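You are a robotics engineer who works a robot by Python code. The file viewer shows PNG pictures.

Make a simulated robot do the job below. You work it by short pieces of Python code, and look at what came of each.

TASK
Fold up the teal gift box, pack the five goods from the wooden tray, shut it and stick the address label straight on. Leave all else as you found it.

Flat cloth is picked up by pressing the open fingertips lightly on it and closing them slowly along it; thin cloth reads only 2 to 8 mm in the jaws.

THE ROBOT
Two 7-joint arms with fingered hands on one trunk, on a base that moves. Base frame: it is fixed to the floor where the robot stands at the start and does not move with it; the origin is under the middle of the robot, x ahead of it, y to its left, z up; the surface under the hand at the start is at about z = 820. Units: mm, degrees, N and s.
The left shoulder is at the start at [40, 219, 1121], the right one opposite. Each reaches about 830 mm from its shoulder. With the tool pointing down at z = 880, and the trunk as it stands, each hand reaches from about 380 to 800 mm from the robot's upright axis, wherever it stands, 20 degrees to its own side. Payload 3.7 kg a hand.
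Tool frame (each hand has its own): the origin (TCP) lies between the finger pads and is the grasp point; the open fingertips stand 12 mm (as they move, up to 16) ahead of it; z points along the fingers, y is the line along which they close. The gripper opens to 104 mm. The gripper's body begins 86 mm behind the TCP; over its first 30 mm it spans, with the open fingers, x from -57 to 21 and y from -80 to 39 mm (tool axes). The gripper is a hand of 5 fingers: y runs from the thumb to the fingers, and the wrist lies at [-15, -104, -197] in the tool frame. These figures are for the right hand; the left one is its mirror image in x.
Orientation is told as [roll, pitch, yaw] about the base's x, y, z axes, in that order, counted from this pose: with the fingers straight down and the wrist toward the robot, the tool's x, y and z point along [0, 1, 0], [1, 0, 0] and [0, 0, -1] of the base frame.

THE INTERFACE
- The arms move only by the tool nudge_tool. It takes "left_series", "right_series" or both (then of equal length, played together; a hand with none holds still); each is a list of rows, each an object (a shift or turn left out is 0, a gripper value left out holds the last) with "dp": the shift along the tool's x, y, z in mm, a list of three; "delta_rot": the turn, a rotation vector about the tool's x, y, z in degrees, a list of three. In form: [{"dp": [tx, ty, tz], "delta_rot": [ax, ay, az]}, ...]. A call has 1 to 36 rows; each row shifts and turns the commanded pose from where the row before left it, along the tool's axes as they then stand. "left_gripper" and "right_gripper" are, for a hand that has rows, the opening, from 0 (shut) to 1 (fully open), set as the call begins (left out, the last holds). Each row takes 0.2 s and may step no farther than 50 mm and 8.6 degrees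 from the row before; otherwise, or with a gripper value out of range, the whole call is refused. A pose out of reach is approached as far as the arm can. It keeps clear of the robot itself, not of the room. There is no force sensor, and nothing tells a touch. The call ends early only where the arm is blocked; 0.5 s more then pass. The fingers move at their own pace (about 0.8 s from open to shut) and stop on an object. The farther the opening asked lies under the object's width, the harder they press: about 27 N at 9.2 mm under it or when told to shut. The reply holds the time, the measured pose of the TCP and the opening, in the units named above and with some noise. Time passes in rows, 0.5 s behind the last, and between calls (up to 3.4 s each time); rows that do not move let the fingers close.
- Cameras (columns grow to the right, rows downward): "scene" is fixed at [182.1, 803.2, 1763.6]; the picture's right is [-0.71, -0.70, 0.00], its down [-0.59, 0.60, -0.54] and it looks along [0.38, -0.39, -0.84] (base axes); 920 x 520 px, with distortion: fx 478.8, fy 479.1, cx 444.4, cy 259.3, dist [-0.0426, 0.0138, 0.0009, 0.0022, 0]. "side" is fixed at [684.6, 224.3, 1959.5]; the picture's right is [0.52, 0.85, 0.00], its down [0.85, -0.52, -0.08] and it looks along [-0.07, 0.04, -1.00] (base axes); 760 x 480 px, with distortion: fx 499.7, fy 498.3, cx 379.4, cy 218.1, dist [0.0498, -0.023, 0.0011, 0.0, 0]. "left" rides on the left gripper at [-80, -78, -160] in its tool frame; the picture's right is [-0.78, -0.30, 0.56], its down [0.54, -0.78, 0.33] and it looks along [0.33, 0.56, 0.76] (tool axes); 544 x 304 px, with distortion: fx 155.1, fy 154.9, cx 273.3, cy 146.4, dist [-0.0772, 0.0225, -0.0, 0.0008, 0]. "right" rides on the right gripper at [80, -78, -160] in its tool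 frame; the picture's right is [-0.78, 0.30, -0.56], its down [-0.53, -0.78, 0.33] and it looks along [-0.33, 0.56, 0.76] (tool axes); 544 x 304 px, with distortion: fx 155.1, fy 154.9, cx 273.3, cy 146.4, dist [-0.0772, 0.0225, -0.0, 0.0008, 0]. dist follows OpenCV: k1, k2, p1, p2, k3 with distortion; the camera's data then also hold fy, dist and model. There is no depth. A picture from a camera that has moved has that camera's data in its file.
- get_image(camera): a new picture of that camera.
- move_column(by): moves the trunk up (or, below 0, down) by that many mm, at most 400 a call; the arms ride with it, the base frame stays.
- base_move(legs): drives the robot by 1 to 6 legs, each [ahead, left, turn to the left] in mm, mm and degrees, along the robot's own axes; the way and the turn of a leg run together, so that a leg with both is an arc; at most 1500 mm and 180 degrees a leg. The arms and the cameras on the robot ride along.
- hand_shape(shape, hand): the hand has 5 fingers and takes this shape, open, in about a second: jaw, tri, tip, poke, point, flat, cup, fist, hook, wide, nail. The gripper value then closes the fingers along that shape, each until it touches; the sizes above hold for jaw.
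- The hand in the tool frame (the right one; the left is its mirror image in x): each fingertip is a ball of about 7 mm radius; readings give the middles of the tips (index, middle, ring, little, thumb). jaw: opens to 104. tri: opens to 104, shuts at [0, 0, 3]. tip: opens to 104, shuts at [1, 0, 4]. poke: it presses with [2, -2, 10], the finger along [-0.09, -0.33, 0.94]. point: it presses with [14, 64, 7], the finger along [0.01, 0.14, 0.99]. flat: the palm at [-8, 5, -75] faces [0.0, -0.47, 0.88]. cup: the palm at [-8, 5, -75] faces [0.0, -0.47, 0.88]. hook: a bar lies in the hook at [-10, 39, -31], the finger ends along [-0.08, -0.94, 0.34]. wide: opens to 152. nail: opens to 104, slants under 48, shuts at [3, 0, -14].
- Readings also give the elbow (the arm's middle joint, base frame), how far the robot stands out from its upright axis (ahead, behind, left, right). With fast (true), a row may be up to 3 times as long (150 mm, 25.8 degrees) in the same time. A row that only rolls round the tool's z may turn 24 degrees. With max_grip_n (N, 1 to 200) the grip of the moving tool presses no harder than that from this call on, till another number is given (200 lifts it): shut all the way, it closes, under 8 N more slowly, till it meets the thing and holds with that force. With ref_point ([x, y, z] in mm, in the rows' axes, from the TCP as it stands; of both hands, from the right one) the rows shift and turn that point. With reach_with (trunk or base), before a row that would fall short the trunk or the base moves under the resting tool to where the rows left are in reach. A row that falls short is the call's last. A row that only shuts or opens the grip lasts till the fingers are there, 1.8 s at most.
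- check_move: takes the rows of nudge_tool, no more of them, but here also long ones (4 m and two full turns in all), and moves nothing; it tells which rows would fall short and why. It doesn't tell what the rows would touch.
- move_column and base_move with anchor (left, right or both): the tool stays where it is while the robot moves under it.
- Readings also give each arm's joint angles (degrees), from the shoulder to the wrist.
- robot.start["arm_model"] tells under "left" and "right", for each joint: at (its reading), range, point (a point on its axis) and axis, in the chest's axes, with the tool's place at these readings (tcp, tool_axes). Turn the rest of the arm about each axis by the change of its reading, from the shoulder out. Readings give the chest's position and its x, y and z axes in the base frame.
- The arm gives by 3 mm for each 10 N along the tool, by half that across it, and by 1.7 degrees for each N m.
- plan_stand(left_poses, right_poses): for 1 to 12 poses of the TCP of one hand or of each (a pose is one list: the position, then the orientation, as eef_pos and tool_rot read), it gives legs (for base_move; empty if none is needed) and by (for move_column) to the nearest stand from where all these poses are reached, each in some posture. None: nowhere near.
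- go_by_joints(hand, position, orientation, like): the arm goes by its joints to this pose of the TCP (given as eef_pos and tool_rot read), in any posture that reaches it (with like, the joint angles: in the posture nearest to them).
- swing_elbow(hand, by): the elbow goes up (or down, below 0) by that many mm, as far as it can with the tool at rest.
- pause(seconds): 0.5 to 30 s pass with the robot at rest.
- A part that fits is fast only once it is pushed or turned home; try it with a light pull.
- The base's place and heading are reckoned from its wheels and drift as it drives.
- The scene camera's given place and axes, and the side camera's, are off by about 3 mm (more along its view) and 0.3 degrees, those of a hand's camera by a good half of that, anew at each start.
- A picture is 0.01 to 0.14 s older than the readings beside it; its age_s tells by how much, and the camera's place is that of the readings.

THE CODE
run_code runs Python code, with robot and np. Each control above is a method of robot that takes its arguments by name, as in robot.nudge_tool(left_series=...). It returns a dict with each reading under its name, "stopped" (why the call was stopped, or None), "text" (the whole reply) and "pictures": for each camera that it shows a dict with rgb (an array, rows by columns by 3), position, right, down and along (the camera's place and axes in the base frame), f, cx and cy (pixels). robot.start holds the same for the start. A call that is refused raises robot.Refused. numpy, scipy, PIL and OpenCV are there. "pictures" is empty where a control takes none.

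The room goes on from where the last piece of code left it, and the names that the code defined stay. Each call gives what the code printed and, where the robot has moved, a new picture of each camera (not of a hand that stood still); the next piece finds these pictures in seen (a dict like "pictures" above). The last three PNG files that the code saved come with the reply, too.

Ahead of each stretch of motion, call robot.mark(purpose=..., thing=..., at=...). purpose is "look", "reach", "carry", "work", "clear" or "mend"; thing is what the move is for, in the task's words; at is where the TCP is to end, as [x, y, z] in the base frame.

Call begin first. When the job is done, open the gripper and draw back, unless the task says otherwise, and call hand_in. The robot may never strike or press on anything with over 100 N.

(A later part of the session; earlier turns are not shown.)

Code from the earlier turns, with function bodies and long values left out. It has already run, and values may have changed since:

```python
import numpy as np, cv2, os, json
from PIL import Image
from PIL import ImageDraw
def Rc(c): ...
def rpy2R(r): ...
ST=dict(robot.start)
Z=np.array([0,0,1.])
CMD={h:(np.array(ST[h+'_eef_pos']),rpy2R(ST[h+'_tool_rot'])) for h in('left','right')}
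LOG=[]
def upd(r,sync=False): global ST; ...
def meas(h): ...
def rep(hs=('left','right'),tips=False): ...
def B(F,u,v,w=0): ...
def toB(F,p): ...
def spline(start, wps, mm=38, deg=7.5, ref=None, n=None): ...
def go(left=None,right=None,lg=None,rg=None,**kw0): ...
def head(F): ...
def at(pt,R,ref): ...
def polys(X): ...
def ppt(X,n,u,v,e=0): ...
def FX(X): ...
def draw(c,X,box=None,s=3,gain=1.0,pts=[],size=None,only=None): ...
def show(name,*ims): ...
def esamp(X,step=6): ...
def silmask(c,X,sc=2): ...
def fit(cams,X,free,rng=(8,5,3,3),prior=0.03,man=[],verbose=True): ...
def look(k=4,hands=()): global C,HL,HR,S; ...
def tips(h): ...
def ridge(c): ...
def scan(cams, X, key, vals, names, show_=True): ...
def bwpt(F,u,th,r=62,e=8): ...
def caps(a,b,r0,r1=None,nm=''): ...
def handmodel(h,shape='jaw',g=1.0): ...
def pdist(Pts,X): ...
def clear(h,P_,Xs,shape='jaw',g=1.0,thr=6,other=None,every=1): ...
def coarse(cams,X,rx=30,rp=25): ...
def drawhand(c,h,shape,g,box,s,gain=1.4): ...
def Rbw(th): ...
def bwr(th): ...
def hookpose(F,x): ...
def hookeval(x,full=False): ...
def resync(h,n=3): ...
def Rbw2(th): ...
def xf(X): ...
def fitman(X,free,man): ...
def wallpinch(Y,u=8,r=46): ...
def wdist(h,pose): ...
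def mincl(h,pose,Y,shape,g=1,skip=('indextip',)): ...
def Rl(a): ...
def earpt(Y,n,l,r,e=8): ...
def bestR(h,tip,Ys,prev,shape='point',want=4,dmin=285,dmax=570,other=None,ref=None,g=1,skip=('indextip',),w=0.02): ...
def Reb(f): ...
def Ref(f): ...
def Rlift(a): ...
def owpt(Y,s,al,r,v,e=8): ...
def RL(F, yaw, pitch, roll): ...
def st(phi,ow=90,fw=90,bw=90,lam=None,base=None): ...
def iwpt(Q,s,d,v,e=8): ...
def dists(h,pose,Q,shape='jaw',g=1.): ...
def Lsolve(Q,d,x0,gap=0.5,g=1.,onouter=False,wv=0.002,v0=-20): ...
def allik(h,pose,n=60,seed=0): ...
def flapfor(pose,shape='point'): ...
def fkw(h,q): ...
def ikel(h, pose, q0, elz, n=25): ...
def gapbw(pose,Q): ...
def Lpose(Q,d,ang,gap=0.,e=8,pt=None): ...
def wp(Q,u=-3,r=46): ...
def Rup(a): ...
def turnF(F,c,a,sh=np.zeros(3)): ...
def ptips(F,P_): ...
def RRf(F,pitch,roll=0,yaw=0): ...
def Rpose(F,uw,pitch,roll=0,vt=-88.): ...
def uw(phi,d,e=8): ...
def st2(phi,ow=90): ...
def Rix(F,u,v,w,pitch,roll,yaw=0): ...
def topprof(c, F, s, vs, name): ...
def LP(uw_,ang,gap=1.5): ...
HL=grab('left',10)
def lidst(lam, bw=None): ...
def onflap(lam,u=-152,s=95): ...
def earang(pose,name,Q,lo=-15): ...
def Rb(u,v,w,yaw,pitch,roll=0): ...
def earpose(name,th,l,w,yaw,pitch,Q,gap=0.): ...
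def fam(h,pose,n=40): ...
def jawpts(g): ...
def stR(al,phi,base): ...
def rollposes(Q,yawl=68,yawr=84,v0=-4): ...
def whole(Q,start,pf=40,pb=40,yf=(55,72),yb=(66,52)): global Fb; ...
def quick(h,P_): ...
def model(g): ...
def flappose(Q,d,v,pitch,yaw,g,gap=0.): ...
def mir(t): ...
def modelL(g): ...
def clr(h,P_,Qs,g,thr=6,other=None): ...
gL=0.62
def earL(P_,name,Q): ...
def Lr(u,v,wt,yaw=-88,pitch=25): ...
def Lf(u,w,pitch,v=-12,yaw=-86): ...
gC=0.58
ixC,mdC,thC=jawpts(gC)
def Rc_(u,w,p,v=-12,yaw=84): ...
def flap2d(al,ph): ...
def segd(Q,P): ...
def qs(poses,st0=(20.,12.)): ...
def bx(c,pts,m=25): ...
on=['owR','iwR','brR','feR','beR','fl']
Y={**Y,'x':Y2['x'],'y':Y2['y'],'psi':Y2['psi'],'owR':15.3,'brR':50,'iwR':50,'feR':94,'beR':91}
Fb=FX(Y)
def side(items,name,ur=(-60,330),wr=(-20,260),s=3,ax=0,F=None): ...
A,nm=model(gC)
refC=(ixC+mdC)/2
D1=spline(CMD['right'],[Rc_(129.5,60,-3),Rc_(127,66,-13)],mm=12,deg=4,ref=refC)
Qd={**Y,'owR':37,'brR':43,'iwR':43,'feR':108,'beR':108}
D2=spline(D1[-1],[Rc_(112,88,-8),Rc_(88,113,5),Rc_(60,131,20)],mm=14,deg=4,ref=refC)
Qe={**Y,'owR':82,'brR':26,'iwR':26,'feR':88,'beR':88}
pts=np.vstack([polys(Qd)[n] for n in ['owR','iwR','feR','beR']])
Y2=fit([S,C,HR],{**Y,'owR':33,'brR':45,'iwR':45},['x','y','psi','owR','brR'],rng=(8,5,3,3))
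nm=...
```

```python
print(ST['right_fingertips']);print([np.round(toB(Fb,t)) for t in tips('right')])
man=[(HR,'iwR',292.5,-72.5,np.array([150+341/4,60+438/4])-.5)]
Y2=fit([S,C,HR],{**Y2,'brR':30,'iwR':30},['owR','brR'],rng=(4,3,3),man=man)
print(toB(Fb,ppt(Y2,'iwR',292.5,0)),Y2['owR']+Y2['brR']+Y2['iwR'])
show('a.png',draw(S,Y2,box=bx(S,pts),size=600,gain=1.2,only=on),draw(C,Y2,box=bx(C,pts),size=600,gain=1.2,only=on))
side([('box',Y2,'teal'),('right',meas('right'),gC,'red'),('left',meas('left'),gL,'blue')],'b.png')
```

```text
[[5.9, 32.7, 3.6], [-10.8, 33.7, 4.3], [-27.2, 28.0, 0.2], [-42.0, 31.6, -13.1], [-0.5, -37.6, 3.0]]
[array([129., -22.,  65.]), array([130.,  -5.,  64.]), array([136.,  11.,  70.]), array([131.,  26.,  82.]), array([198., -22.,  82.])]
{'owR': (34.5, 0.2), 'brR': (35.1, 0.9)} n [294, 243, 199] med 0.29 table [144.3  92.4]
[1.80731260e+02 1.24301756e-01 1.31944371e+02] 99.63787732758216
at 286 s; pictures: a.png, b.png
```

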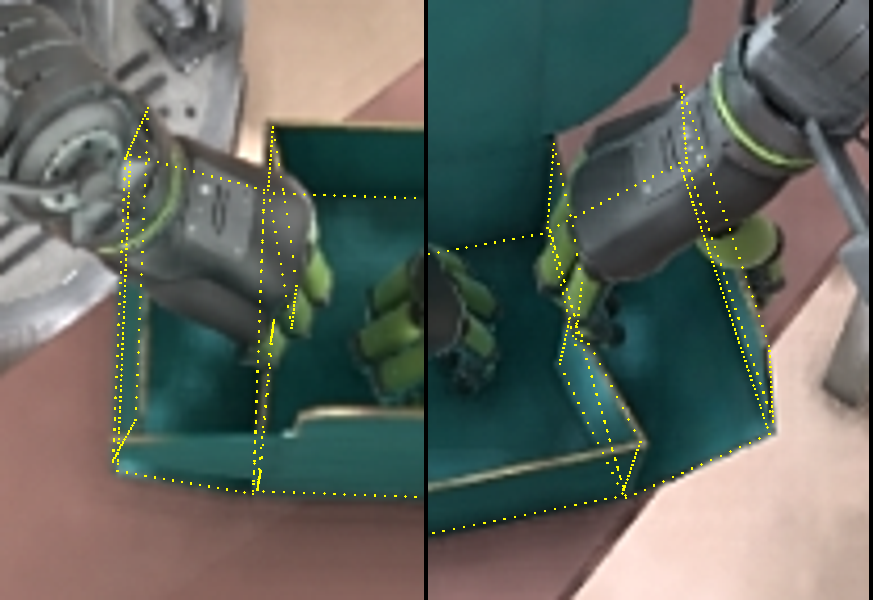

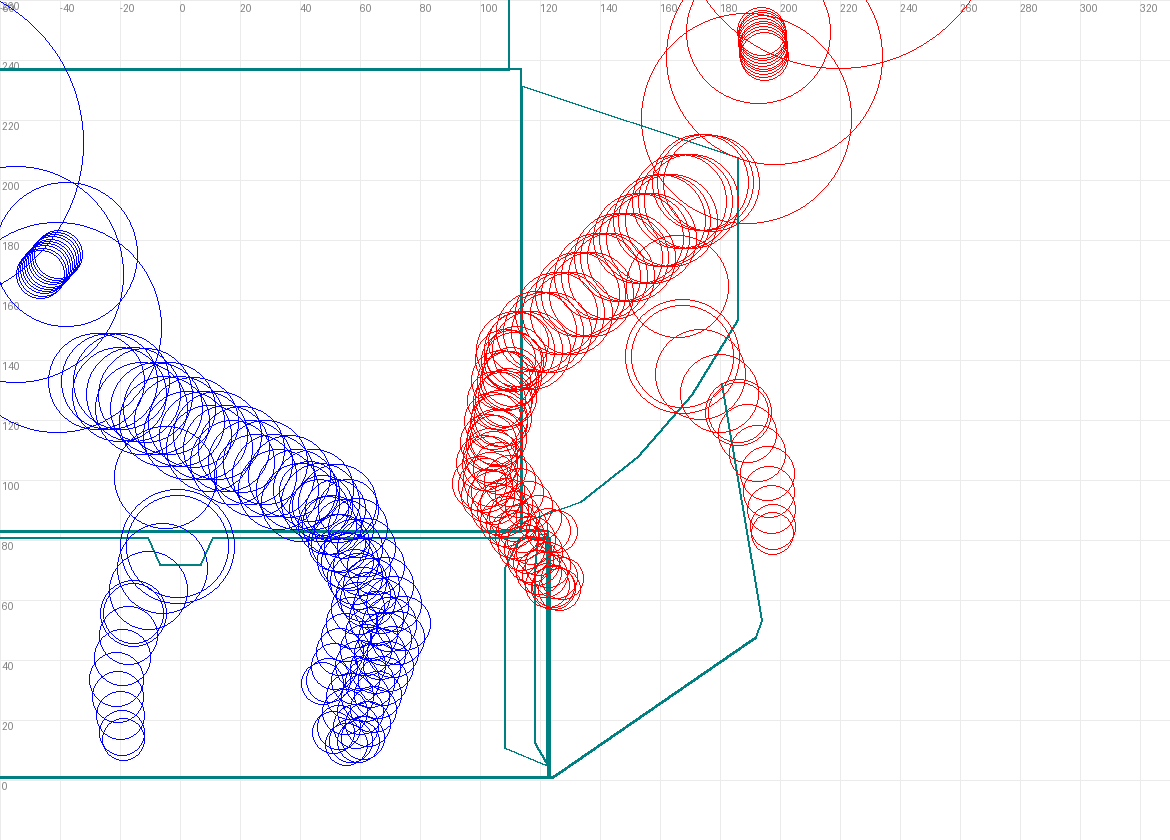

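```python
print([k for k in LOG[-1]])
for L_ in LOG[-6:]:
    p=np.array(L_['left_eef_pos']);R=rpy2R(L_['left_tool_rot'])
    ck=[k for k in L_ if 'chest' in k]
    print(L_['t'],[L_[k] for k in ck][:1],p,[np.round(toB(Fb,p+R@np.array(t)),1).tolist() for t in L_['left_fingertips']],np.round(L_['left_joint angles'],1))
print(wdist('left',CMD['left']),wdist('left',meas('left')))
print(LOG[-1]['text'])
```

```text
['stopped', 'text', 't', 'left_eef_pos', 'left_tool_rot', 'left_width', 'left_shape', 'left_fingertips', 'left_joint angles', 'left_elbow', 'right_eef_pos', 'right_tool_rot', 'right_width', 'right_shape', 'right_fingertips', 'right_joint angles', 'right_elbow', "right joints allow a turn about the tool's z of", 'trunk travel left (down, up)', 'robot x, y, heading', 'stands out', 'chest position', 'chest axes']
270.5 [[-33.8, 395.9, 1205.1]] [490.5 493.3 833.2] [[40.5, 36.1, 9.5], [23.1, 38.1, 11.5], [7.4, 43.7, 14.2], [-7.3, 45.2, 30.0], [13.2, -65.5, 10.6]] [ 45.   24.2 -53.9  85.   53.1 -59.3  -7.5]
274.8 [[-32.8, 396.4, 1207.5]] [412.  371.7 850.1] [[207.1, -12.1, 43.0], [205.0, 5.2, 42.6], [202.6, 20.4, 46.7], [197.6, 34.4, 59.3], [137.9, -13.3, 12.3]] [ 52.3   2.2 -50.8  46.2 100.9 -89.4 -95.2]
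277.4 [[-33.6, 394.3, 1206.8]] [410.1 371.  850.7] [[208.7, -13.3, 43.7], [206.6, 4.0, 43.3], [204.2, 19.2, 47.3], [198.5, 33.9, 59.7], [136.1, -13.9, 12.7]] [ 52.3   2.2 -50.9  46.5 100.9 -89.3 -94.8]
280.1 [[-33.9, 395.7, 1207.6]] [494.2 494.5 833.9] [[61.2, -6.6, 10.0], [56.5, 10.2, 9.8], [53.6, 25.3, 13.9], [51.8, 42.2, 26.1], [-18.5, -20.8, 10.7]] [ 62.2   7.2 -56.3  38.4  88.2 -86.7 -94.6]
282.7 [[-33.3, 395.9, 1207.9]] [494.3 495.  834.4] [[60.7, -6.6, 10.6], [55.9, 10.2, 10.4], [53.0, 25.3, 14.5], [51.0, 42.1, 26.7], [-17.9, -20.5, 11.5]] [ 62.8   7.8 -59.   38.8  90.5 -85.6 -94. ]
285.6 [[-34.3, 397.1, 1204.9]] [495.2 495.6 836.1] [[59.7, -6.2, 12.3], [54.9, 10.6, 12.0], [52.0, 25.7, 16.1], [50.0, 42.6, 28.2], [-19.0, -19.7, 13.3]] [ 62.8   7.9 -59.   39.3  90.5 -85.6 -93.6]
593.9711293078597 589.7211833744428
t: 285.6
left_eef_pos: [495.2, 495.6, 836.1]
left_tool_rot: [0.2, -0.4, -110.2]
left_width: 66.0
left_shape: jaw
left_fingertips: [[-5.9, 39.8, 4.1], [11.5, 39.1, 4.4], [26.9, 39.9, 0.4], [43.8, 42.1, -11.7], [-0.3, -39.9, 2.5]]
left_joint angles: [62.8, 7.9, -59.0, 39.3, 90.5, -85.6, -93.6]
left_elbow: [266.1, 673.4, 1072.2]
right_eef_pos: [408.8, 383.8, 896.1]
right_tool_rot: [0.1, 12.8, 50.2]
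right_width: 54.1
right_shape: jaw
right_fingertips: [[5.9, 32.7, 3.6], [-10.8, 33.7, 4.3], [-27.2, 28.0, 0.2], [-42.0, 31.6, -13.1], [-0.5, -37.6, 3.0]]
right_joint angles: [112.7, 19.3, -138.1, 107.1, 78.4, -27.6, 49.0]
right_elbow: [322.1, 118.8, 1311.7]
right joints allow a turn about the tool's z of: [170.0, 0.0]
trunk travel left (down, up): [-444.0, 28.0]
robot x, y, heading: [-33.6, 397.4, 6.0]
stands out: [648.0, 313.0, 323.0, 384.0]
chest position: [-34.3, 397.1, 1204.9]
chest axes: [[0.9951, 0.0992, 0.0002], [-0.0992, 0.9951, 0.0004], [-0.0001, -0.0004, 1.0]]
at 286 s; pictures: none, as the robot has not moved
```

```python
print(robot.check_move(left_series=[{'dp':[0,0,0]}])['text'][:600])
print(robot.check_move(left_series=[{'dp':[0,0,5]}])['text'][:600])
print([(j['at'],j['range']) for j in robot.start['arm_model']['left']['joints']] if 'joints' in robot.start['arm_model']['left'] else robot.start['arm_model']['left'])
look(6,('left','right'))
Y3=fit([S,C,HR,HL],Y2,['x','y','psi','z','tu','tv','fw','bw','lid','owR'],rng=(4,3,3))
show('a.png',draw(HL,Y3,box=[150,60,400,280],s=4,only=['fl'],gain=1.8))
```

```text
every row is in reach
left fingertips at the last pose, as now bent (base frame): [[474.0, 463.0, 822.0], [490.0, 457.0, 822.0], [505.0, 451.0, 826.0], [519.0, 444.0, 838.0], [508.0, 535.0, 821.0]]
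every row is in reach
left fingertips at the last pose, as now bent (base frame): [[474.0, 463.0, 817.0], [490.0, 457.0, 817.0], [505.0, 451.0, 821.0], [519.0, 444.0, 833.0], [508.0, 535.0, 816.0]]
{'at': [6.51, 72.09, 28.0, 126.46, 75.37, -96.12, 26.83], 'range': [[-66.0, 170.0], [-23.0, 147.0], [-147.0, 147.0], [2.0, 144.0], [-164.0, 164.0], [-115.0, 115.0], [-172.0, 172.0]], 'point': [[38.3, 148.7, 0.9], [38.3, 217.2, 1.0], [41.7, 307.8, -27.9], [66.1, 522.1, -84.4], [136.7, 496.9, -24.8], [264.8, 407.2, 98.5], [297.9, 407.3, 54.6]], 'axis': [[0.0, -1.0, -0.0017], [0.9934, -0.0002, 0.1149], [-0.0353, -0.9521, 0.3038], [0.5629, -0.2701, -0.7811], [-0.6431, 0.4504, -0.6193], [-0.3601, -0.8916, -0.2746], [-0.6034, -0.0019, 0.7975]], 'slides': [False, False, False, False, False, False, False], 'tcp': [369.6, 392.7, -98.6], 'tool_axes': [[0.0001, 1.0, 0.0025], [1.0, -0.0001, 0.0019], [0.0019, 0.0025, -1.0]]}
{'x': (514.4, 0.1), 'y': (506.1, 0.1), 'psi': (-33.9, 0.0), 'z': (-1.3, 0.1), 'tu': (0.9, 0.1), 'tv': (-0.2, 0.1), 'fw': (85.8, 0.1), 'bw': (85.7, 0.2), 'lid': (-1.7, 0.3), 'owR': (35.1, 0.1)} n [280, 249, 195, 23] med 0.23 table [144.4  92. ]
at 286 s; pictures: scene, side, a.png
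```

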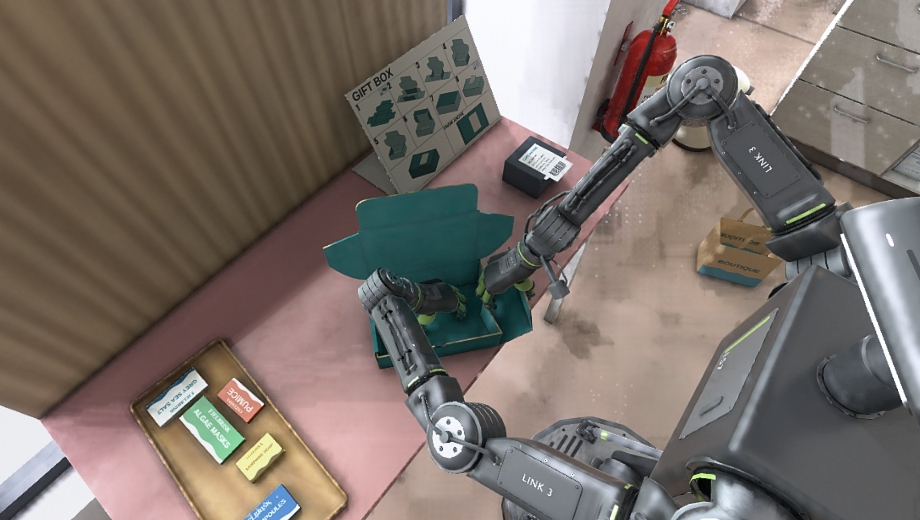

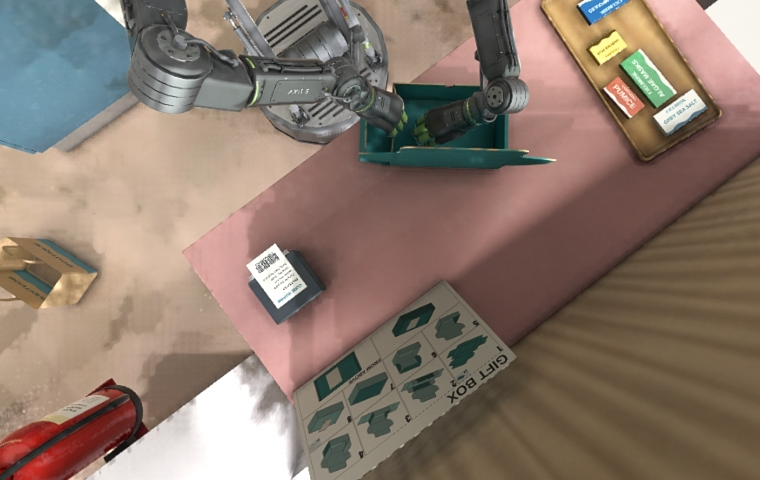

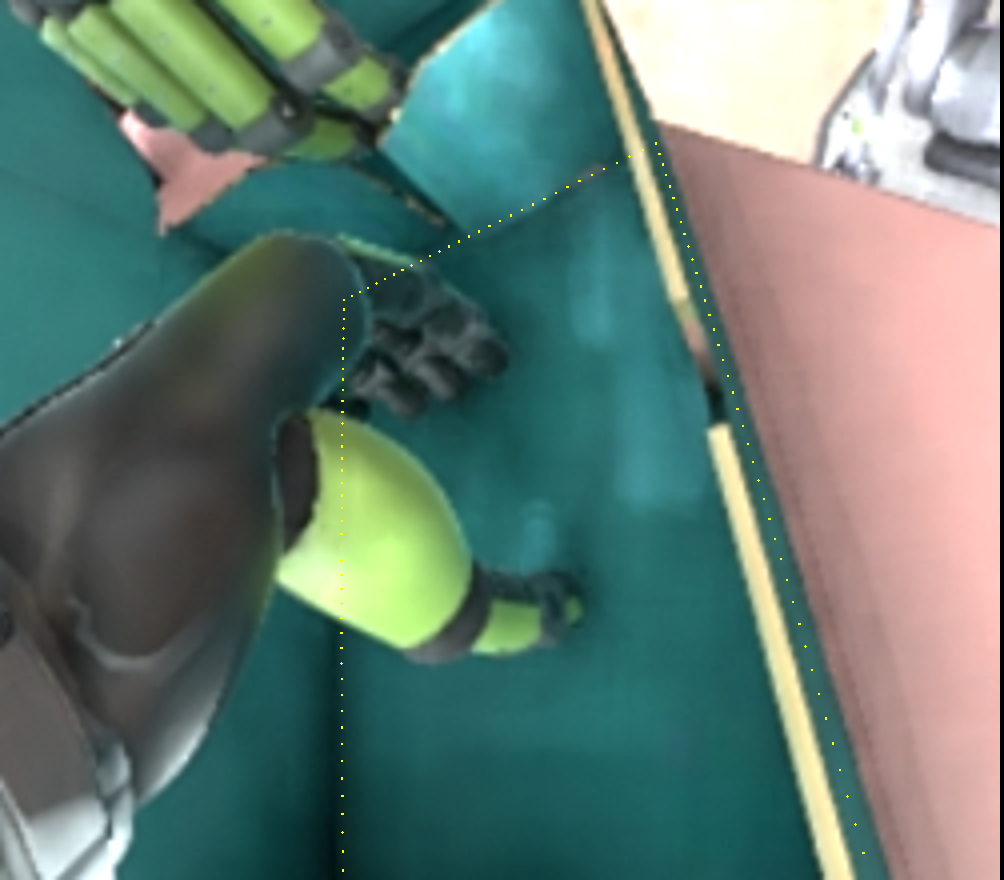

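```python
D2=spline(CMD['right'],[Rc_(113,85,-10),Rc_(88,111,4),Rc_(60,131,20)],mm=13,deg=4,ref=refC)
print(len(D2),quick('right',D2))
robot.mark(purpose='work',thing='right side wall of the gift box',at=[float(x) for x in D2[-1][0]])
go(right=D2[:5]);rep()
look(4,('right',))
Y2=fit([S,C,HR],{**Y,'owR':55,'brR':28,'iwR':28,'feR':88,'beR':88},['x','y','psi','owR','brR'],rng=(10,8,5,3,3))
for k,nm in(('feR',['feR']),('beR',['beR'])):
    Y2[k]=scan([S,C,HR],Y2,k,np.arange(60,125,1.),nm)
print([np.round(toB(Fb,t)) for t in tips('right')])
show('a.png',draw(S,Y2,box=bx(S,pts),size=600,gain=1.2,only=on),draw(C,Y2,box=bx(C,pts),size=600,gain=1.2,only=on))
show('b.png',draw(HR,Y2,box=[150,60,400,270],s=4,only=on,gain=1.3))
```

```text
10 every row is in reach
t 287.1 stopped None
left [495.2 495.4 835.9] [0.2, -0.4, -110.2] err [ 1.4 -2.6 11.9] [ 0.5 -0.4  0.3] w 64.7 q [ 63   8 -59  39  90 -86 -94]
right [426.2 410.7 928.9] [-0.3, -1.8, 50.2] err [-0.9  0.8 -1. ] [-0.1 -0.3  0.2] w 59.9 q [ 105   30 -126  112   52  -32   63]
{'x': (514.5, 0.1), 'y': (506.3, 0.1), 'psi': (-33.7, 0.0), 'owR': (44.2, 0.1), 'brR': (50.0, 0.5)} n [262, 259, 289] med 0.28 table [144.5  92.1]
feR 79.0 per cam [np.float64(102.0), np.float64(79.0), np.float64(106.0)]
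beR 81.0 per cam [np.float64(77.0), np.float64(82.0), np.float64(71.0)]
[array([ 91., -22., 106.]), array([ 93.,  -5., 106.]), array([ 94.,  10., 110.]), array([ 94.,  26., 123.]), array([168., -24., 105.])]
at 287 s; pictures: scene, right, side, a.png, b.png
```

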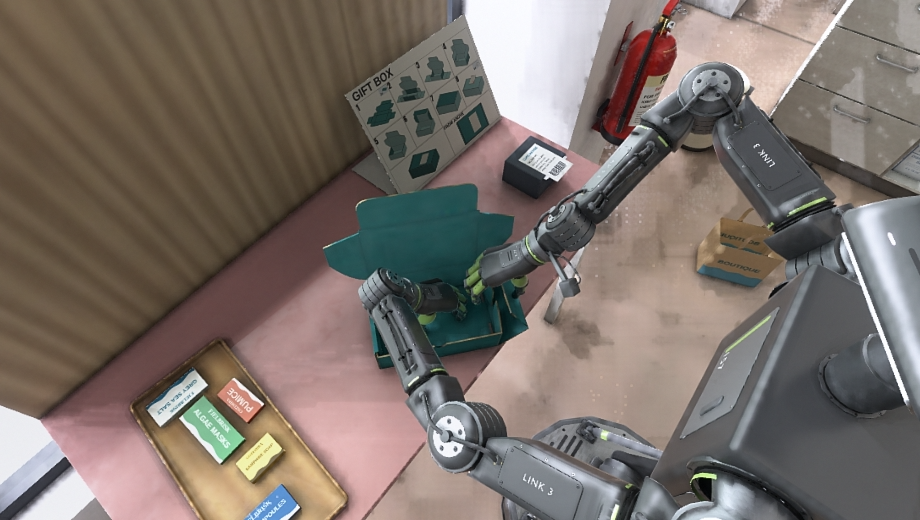

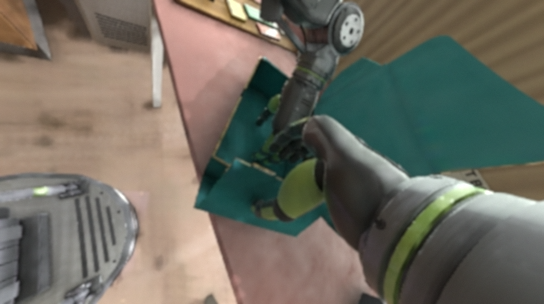

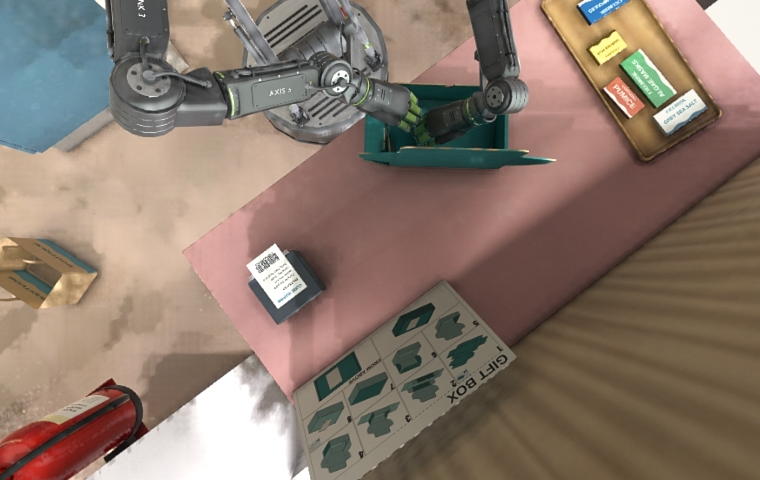

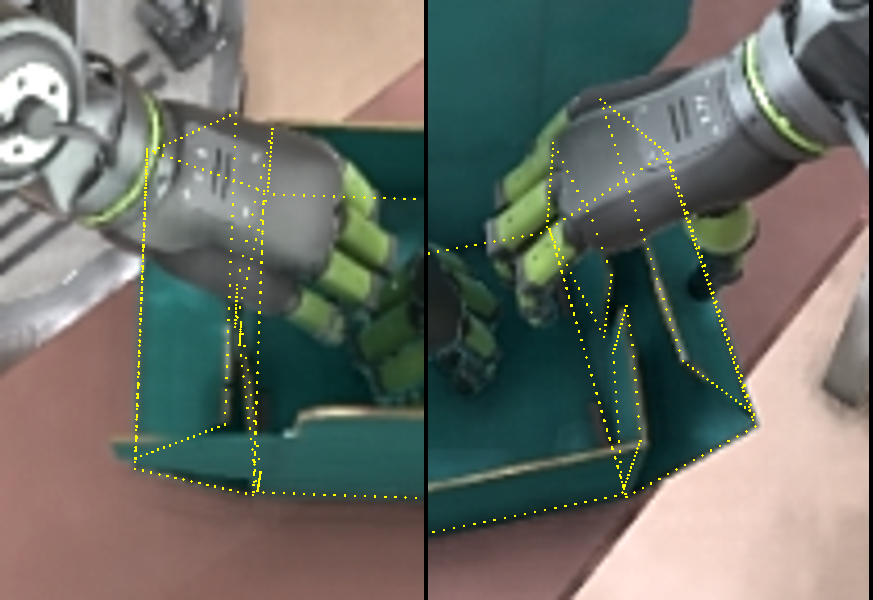

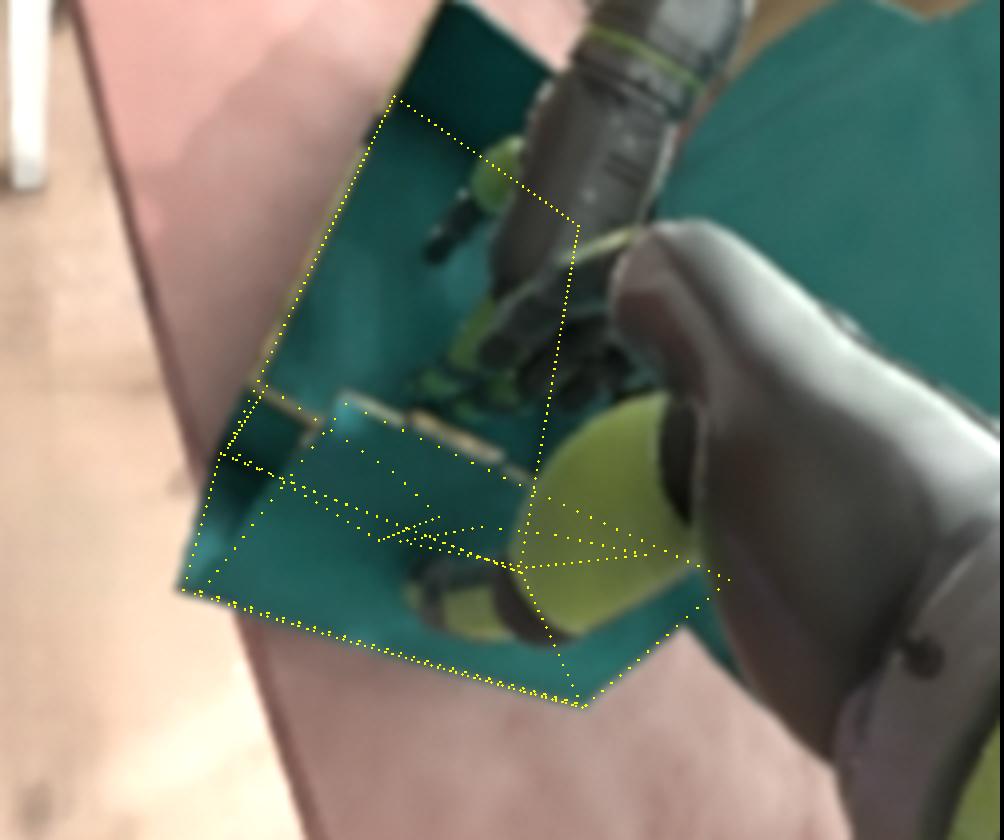

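```python
Y={**Y,'x':Y2['x'],'y':Y2['y'],'psi':Y2['psi'],'owR':44.2,'brR':39,'iwR':39,'feR':79,'beR':81}
Fb=FX(Y);hb=head(Fb);U_,V_=Fb[1],Fb[2]
ref0=np.array([-2.,0,3])
def Rp_(u,w,p,v=-16,yaw=87): return at(B(Fb,u,v,w),RRf(Fb,p,0,yaw),ref0)
print(np.round(toB(Fb,CMD['right'][0]+CMD['right'][1]@ref0),1))
E1=spline(CMD['right'],[Rp_(141,105,-18,v=-19,yaw=86)],mm=14,deg=7,ref=ref0)
E2=spline(E1[-1],[Rp_(122,115,-20,v=-19,yaw=86),Rp_(100,119,-22,v=-19,yaw=86)],mm=14,deg=7,ref=ref0)
print(len(E1),len(E2),quick('right',E1+E2))
clr('right',E1+E2,{**Y,'owR':0,'brR':0,'iwR':0},[.45,.25,0],thr=14,other=([meas('left')],gL))
side([('box',Y,'teal'),('box',{**Y,'owR':86,'brR':23,'iwR':23},'green',['owR','brR','iwR']),('right',E1[-1],0,'red'),('left',meas('left'),gL,'blue'),('right',E2[-1],0,'orange')],'a.png')
```

```text
[128.8 -17.1 106.9]
3 4 every row is in reach
r 5 middle-HAND 11
r 6 middle-HAND 6
at 287 s; pictures: scene, side, a.png
```

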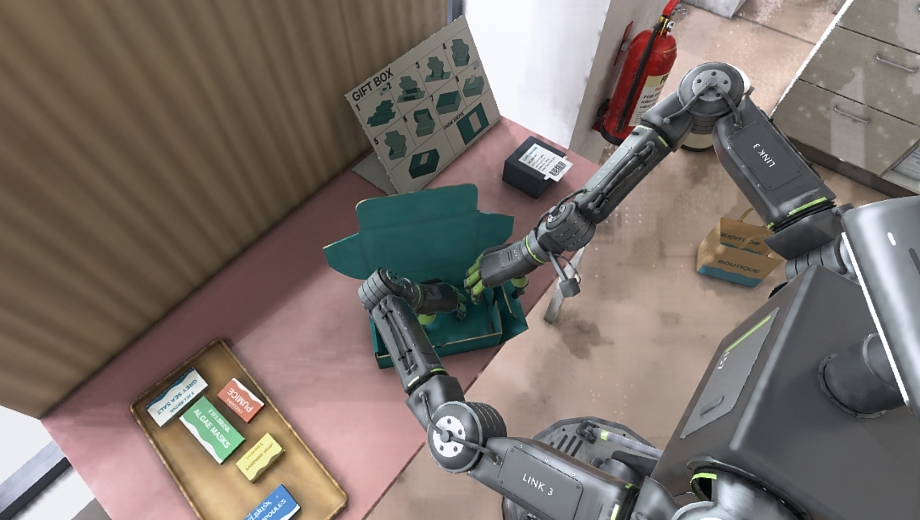

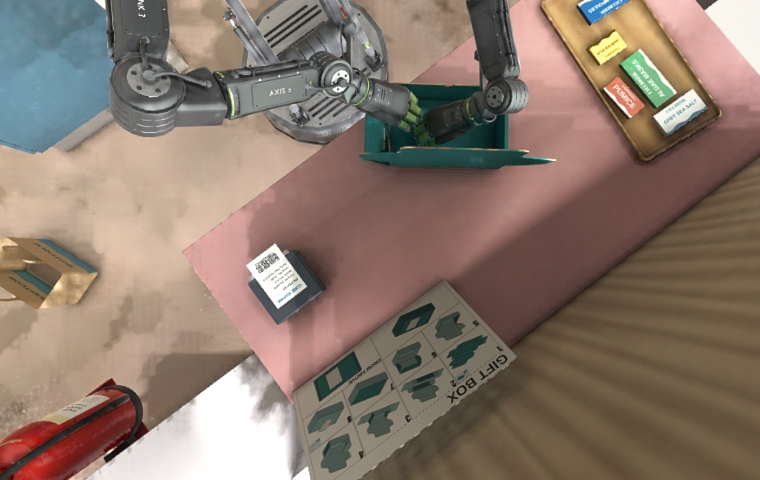

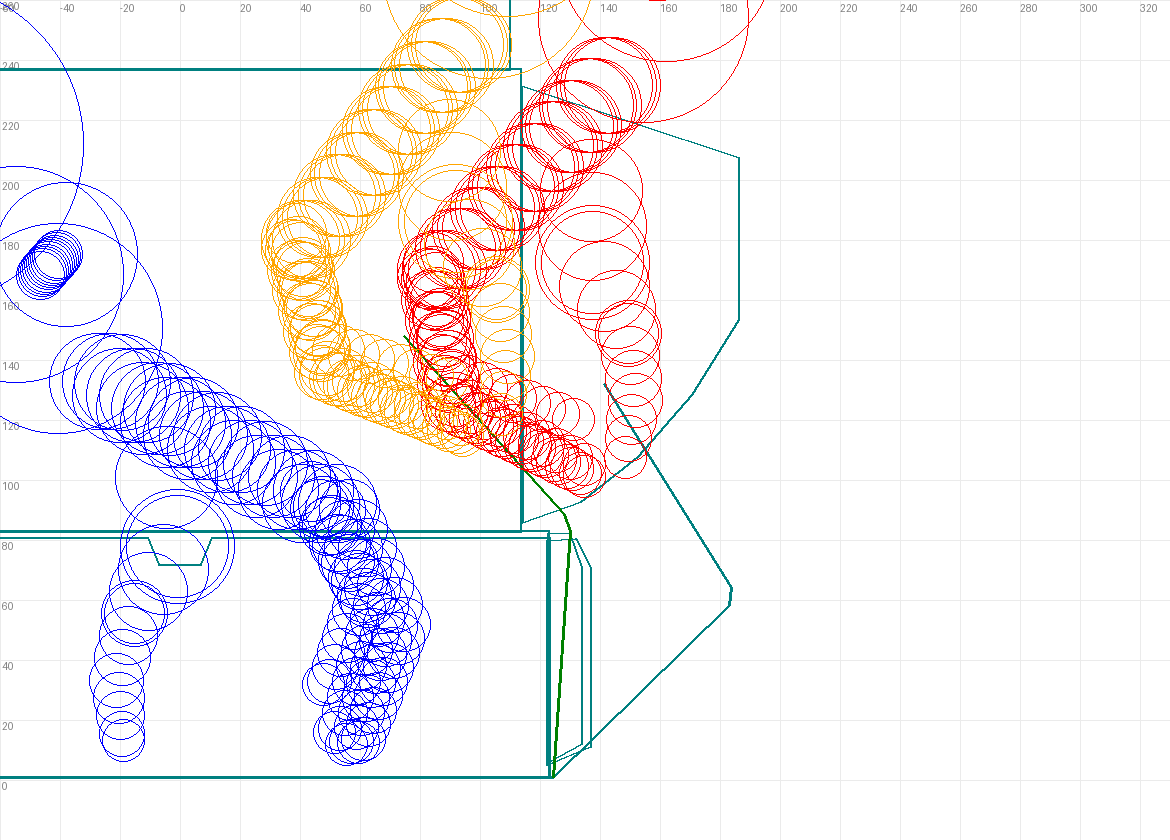

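```python
E1=spline(CMD['right'],[Rp_(141,106,-12,v=-19,yaw=86)],mm=14,deg=7,ref=ref0)
print(len(E1),quick('right',E1))
robot.mark(purpose='work',thing='right side wall of the gift box',at=[float(x) for x in E1[-1][0]])
go(right=E1+[E1[-1]],rg=0.);rep()
look(4,('right',))
Y2=fit([S,C,HR],{**Y,'owR':58,'brR':33,'iwR':33,'feR':85,'beR':85},['x','y','psi','owR','brR'],rng=(10,8,5,3,3))
print([np.round(toB(Fb,t)) for t in tips('right')])
show('a.png',draw(S,Y2,box=bx(S,pts),size=600,gain=1.2,only=on),draw(C,Y2,box=bx(C,pts),size=600,gain=1.2,only=on))
show('b.png',draw(HR,Y2,box=[150,60,400,270],s=4,only=on,gain=1.3))
```

```text
2 every row is in reach
t 288.2 stopped None
left [495.5 495.3 835.8] [0.4, -0.5, -110.1] err [ 1.7 -2.7 11.8] [ 0.3 -0.5  0.4] w 63.6 q [ 63   8 -59  39  91 -86 -94]
right [418.3 401.3 928.3] [0.1, 11.8, 52.4] err [-0.9  0.  -0.6] [ 0.2 -0.   0.1] w 47.9 q [ 108   24 -125  105   83  -39   38]
{'x': (513.9, 0.1), 'y': (506.9, 0.1), 'psi': (-33.8, 0.0), 'owR': (41.5, 0.1), 'brR': (52.9, 0.7)} n [212, 231, 201] med 0.29 table [144.   92.8]
[array([121., -26., 100.]), array([121.,  -9., 100.]), array([120.,   7., 104.]), array([120.,  23., 116.]), array([184., -25., 114.])]
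at 290 s; pictures: scene, right, side, a.png, b.png
```

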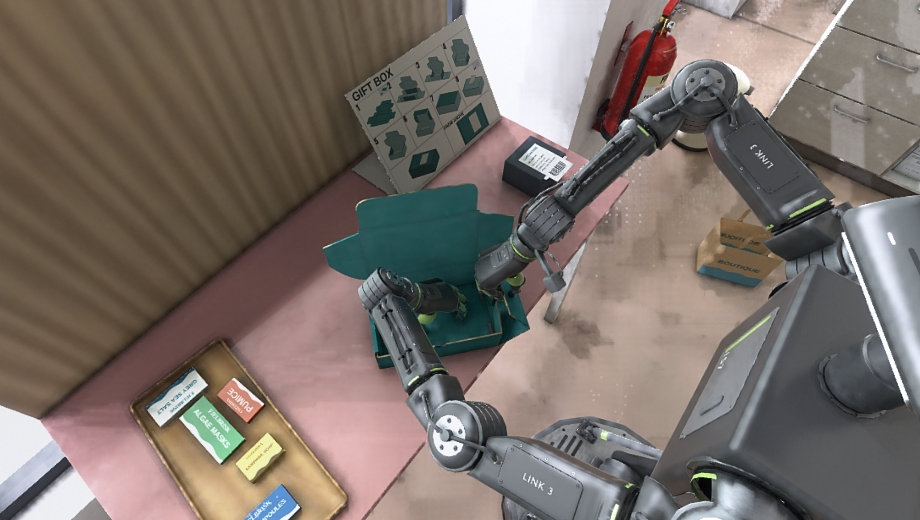

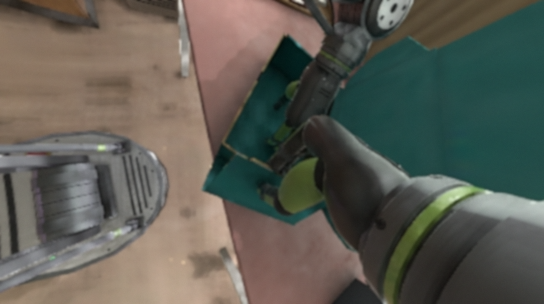

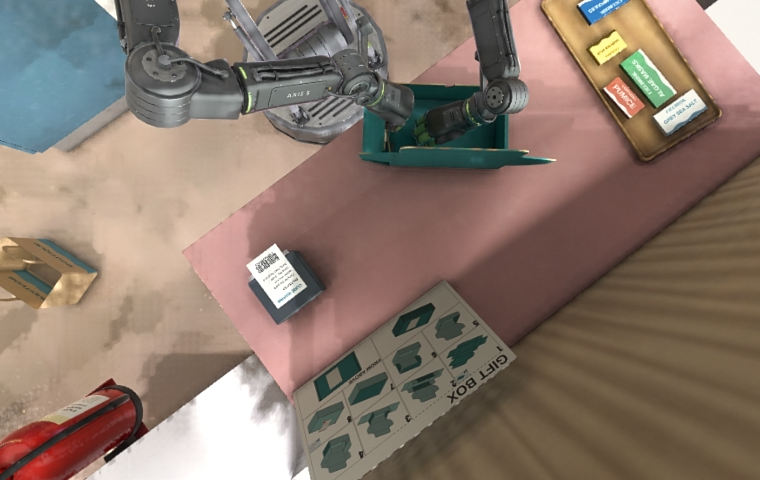

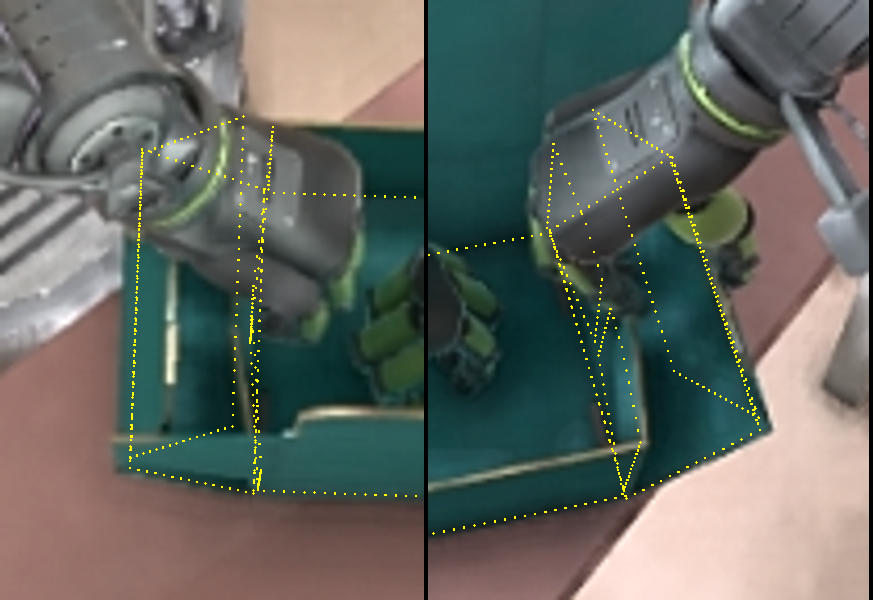

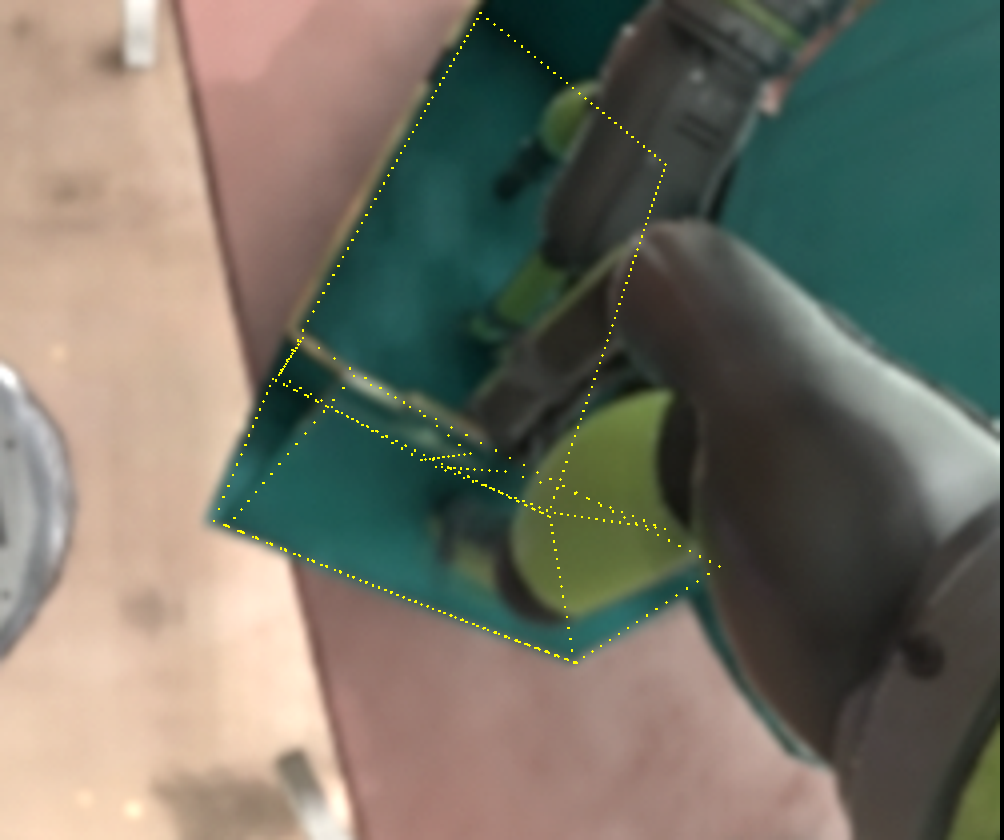

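```python
upd(robot.pause(seconds=0.5));rep()
look(4,('right',))
Y2=fit([S,C,HR],{**Y,'owR':48,'brR':39,'iwR':39,'feR':83,'beR':83},['x','y','psi','owR','brR'],rng=(10,8,5,3,3))
print([np.round(toB(Fb,t)) for t in tips('right')])
show('a.png',draw(S,Y2,box=bx(S,pts),size=600,gain=1.2,only=on),draw(C,Y2,box=bx(C,pts),size=600,gain=1.2,only=on))
show('b.png',draw(HR,Y2,box=[150,60,400,270],s=4,only=on,gain=1.3))
```

```text
t 290.1 stopped None
left [495.5 494.9 834.9] [0.4, -0.3, -110.4] err [ 1.7 -3.1 10.9] [ 0.5 -0.6  0.1] w 64.2 q [ 63   8 -59  38  90 -86 -94]
right [417.8 400.8 928.7] [0.0, 12.0, 52.7] err [-1.4 -0.5 -0.2] [ 0.  -0.   0.4] w 1.8 q [ 108   24 -125  105   83  -39   38]
{'x': (513.8, 0.1), 'y': (506.6, 0.1), 'psi': (-33.7, 0.0), 'owR': (40.4, 0.2), 'brR': (53.5, 1.1)} n [254, 262, 204] med 0.32 table [143.9  92.5]
[array([147., -27., 109.]), array([147., -12., 109.]), array([143.,   5., 109.]), array([139.,  20., 121.]), array([161., -25., 111.])]
at 290 s; pictures: scene, right, side, a.png, b.png
```

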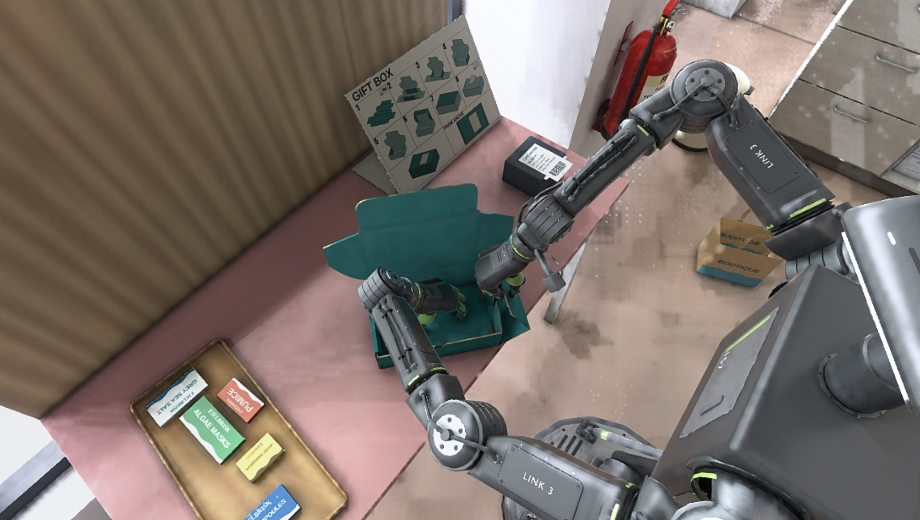

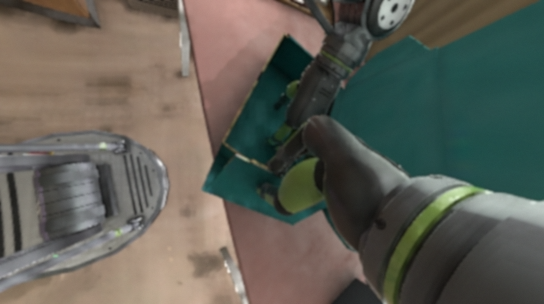

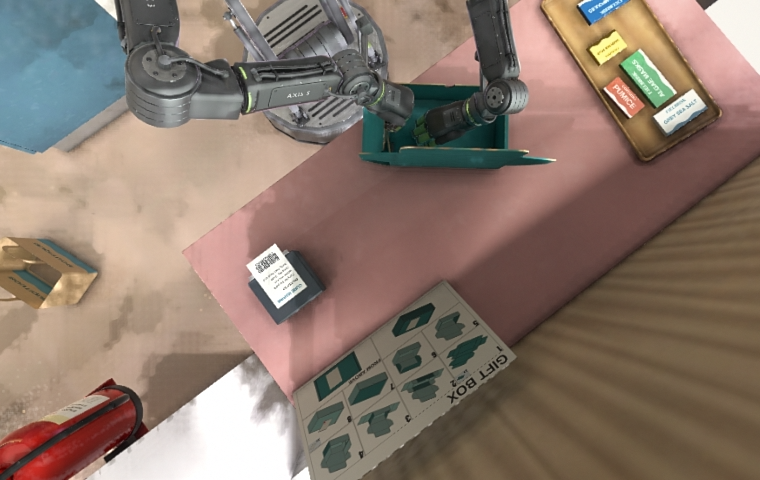

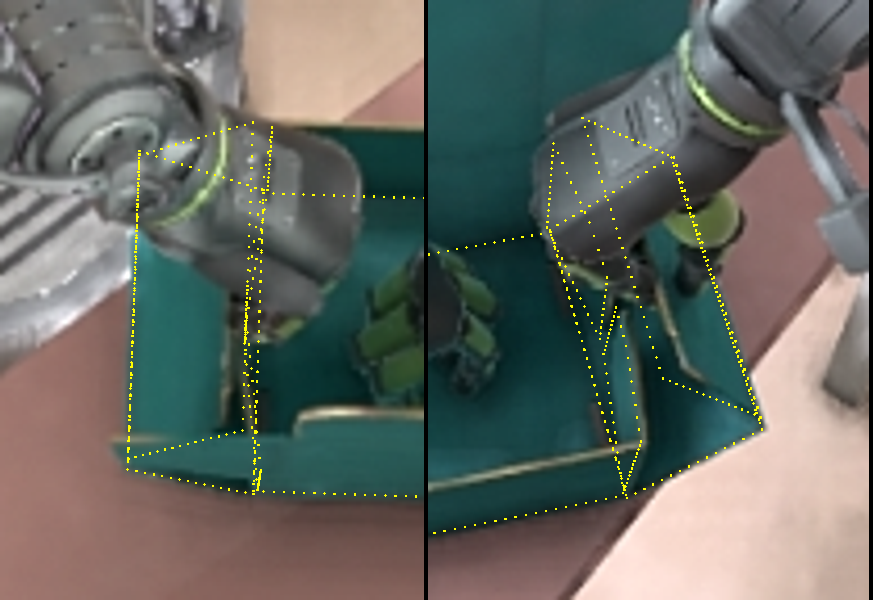

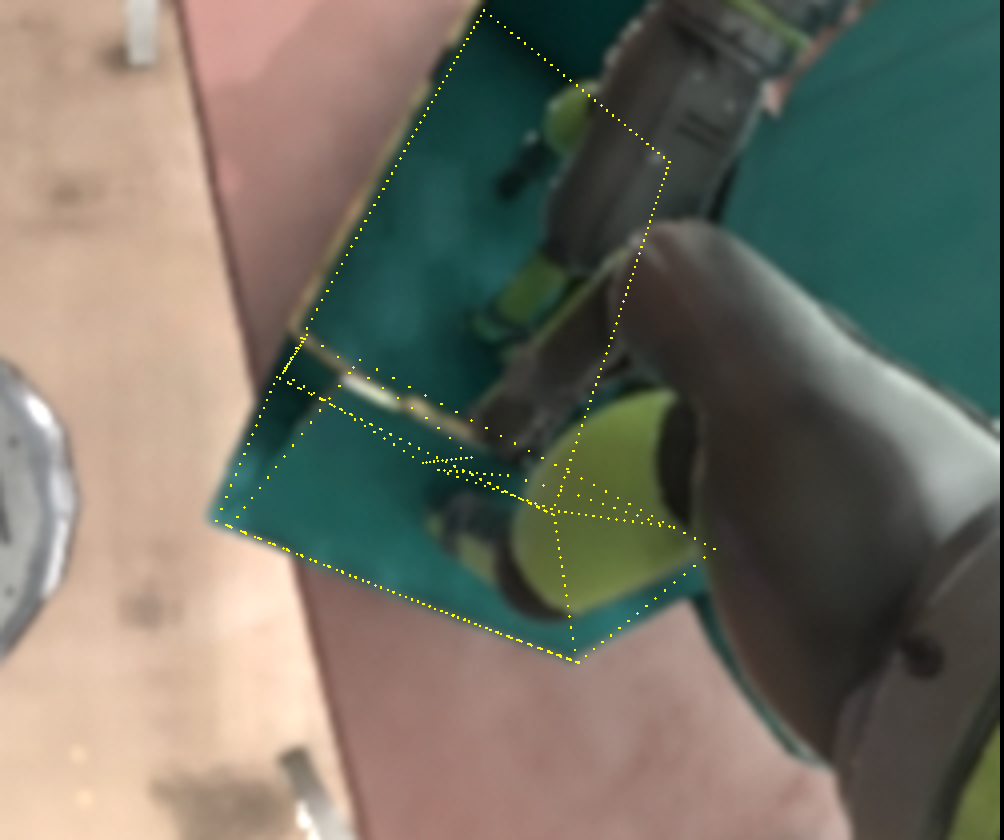

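```python
tp=tips('right');pc=(tp[4]+(tp[0]+tp[1])/2)/2;refP=meas('right')[1].T@(pc-meas('right')[0]);print(refP,toB(Fb,pc))
def arcpose(ow,ow0=40.4,P0=CMD['right']):
    a,a0=np.radians(ow),np.radians(ow0);f=lambda a:82*np.array([np.cos(a),np.sin(a)])+6*np.array([np.cos((a+np.radians(123.7))/2),np.sin((a+np.radians(123.7))/2)])
    d=f(a)-f(a0);return (P0[0]+d[0]*U_+d[1]*Z,P0[1])
E2=[arcpose(a) for a in (46,54,62,70,77,82,86)]
print(quick('right',E2));clr('right',E2,{**Y,'owR':0,'brR':0,'iwR':0},0,thr=14,other=([meas('left')],gL))
robot.mark(purpose='work',thing='right side wall of the gift box',at=[float(x) for x in E2[-1][0]])
go(right=E2);rep()
look(4,('right','left'))
Y2=fit([S,C,HR],{**Y,'owR':82,'brR':21,'iwR':21,'feR':89,'beR':89},['x','y','psi','owR','brR'],rng=(8,5,3,3))
print([np.round(toB(Fb,t)) for t in tips('right')])
show('a.png',draw(S,Y2,box=bx(S,pts),size=600,gain=1.2,only=on),draw(C,Y2,box=bx(C,pts),size=600,gain=1.2,only=on))
show('b.png',draw(HR,Y2,box=[150,60,400,270],s=3,only=on,gain=1.3),draw(HL,Y2,box=[150,0,400,210],s=3,only=on,gain=1.3))
```

```text
[ -0.425 -12.65    1.325] [154.04788102 -22.19545312 110.03403732]
every row is in reach
t 291.9 stopped None
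left [496.6 495.5 834.3] [0.6, -0.3, -110.6] err [ 2.8 -2.5 10.3] [ 0.4 -0.8 -0.1] w 64.0 q [ 63   8 -59  39  90 -86 -94]
right [451.3 451.  957.7] [-0.1, 12.1, 52.7] err [-0.7  0.6  0.3] [-0.1 -0.   0.5] w 0.6 q [ 106   17 -119   92   93  -44   29]
{'x': (513.3, 0.1), 'y': (505.8, 0.1), 'psi': (-33.6, 0.0), 'owR': (88.7, 0.1), 'brR': (5.4, 1.4)} n [319, 267, 263] med 0.38 table [143.3  91.7]
[array([ 87., -27., 138.]), array([ 87., -12., 138.]), array([ 82.,   5., 138.]), array([ 80.,  22., 149.]), array([100., -25., 140.])]
at 292 s; pictures: scene, right, side, a.png, b.png
```

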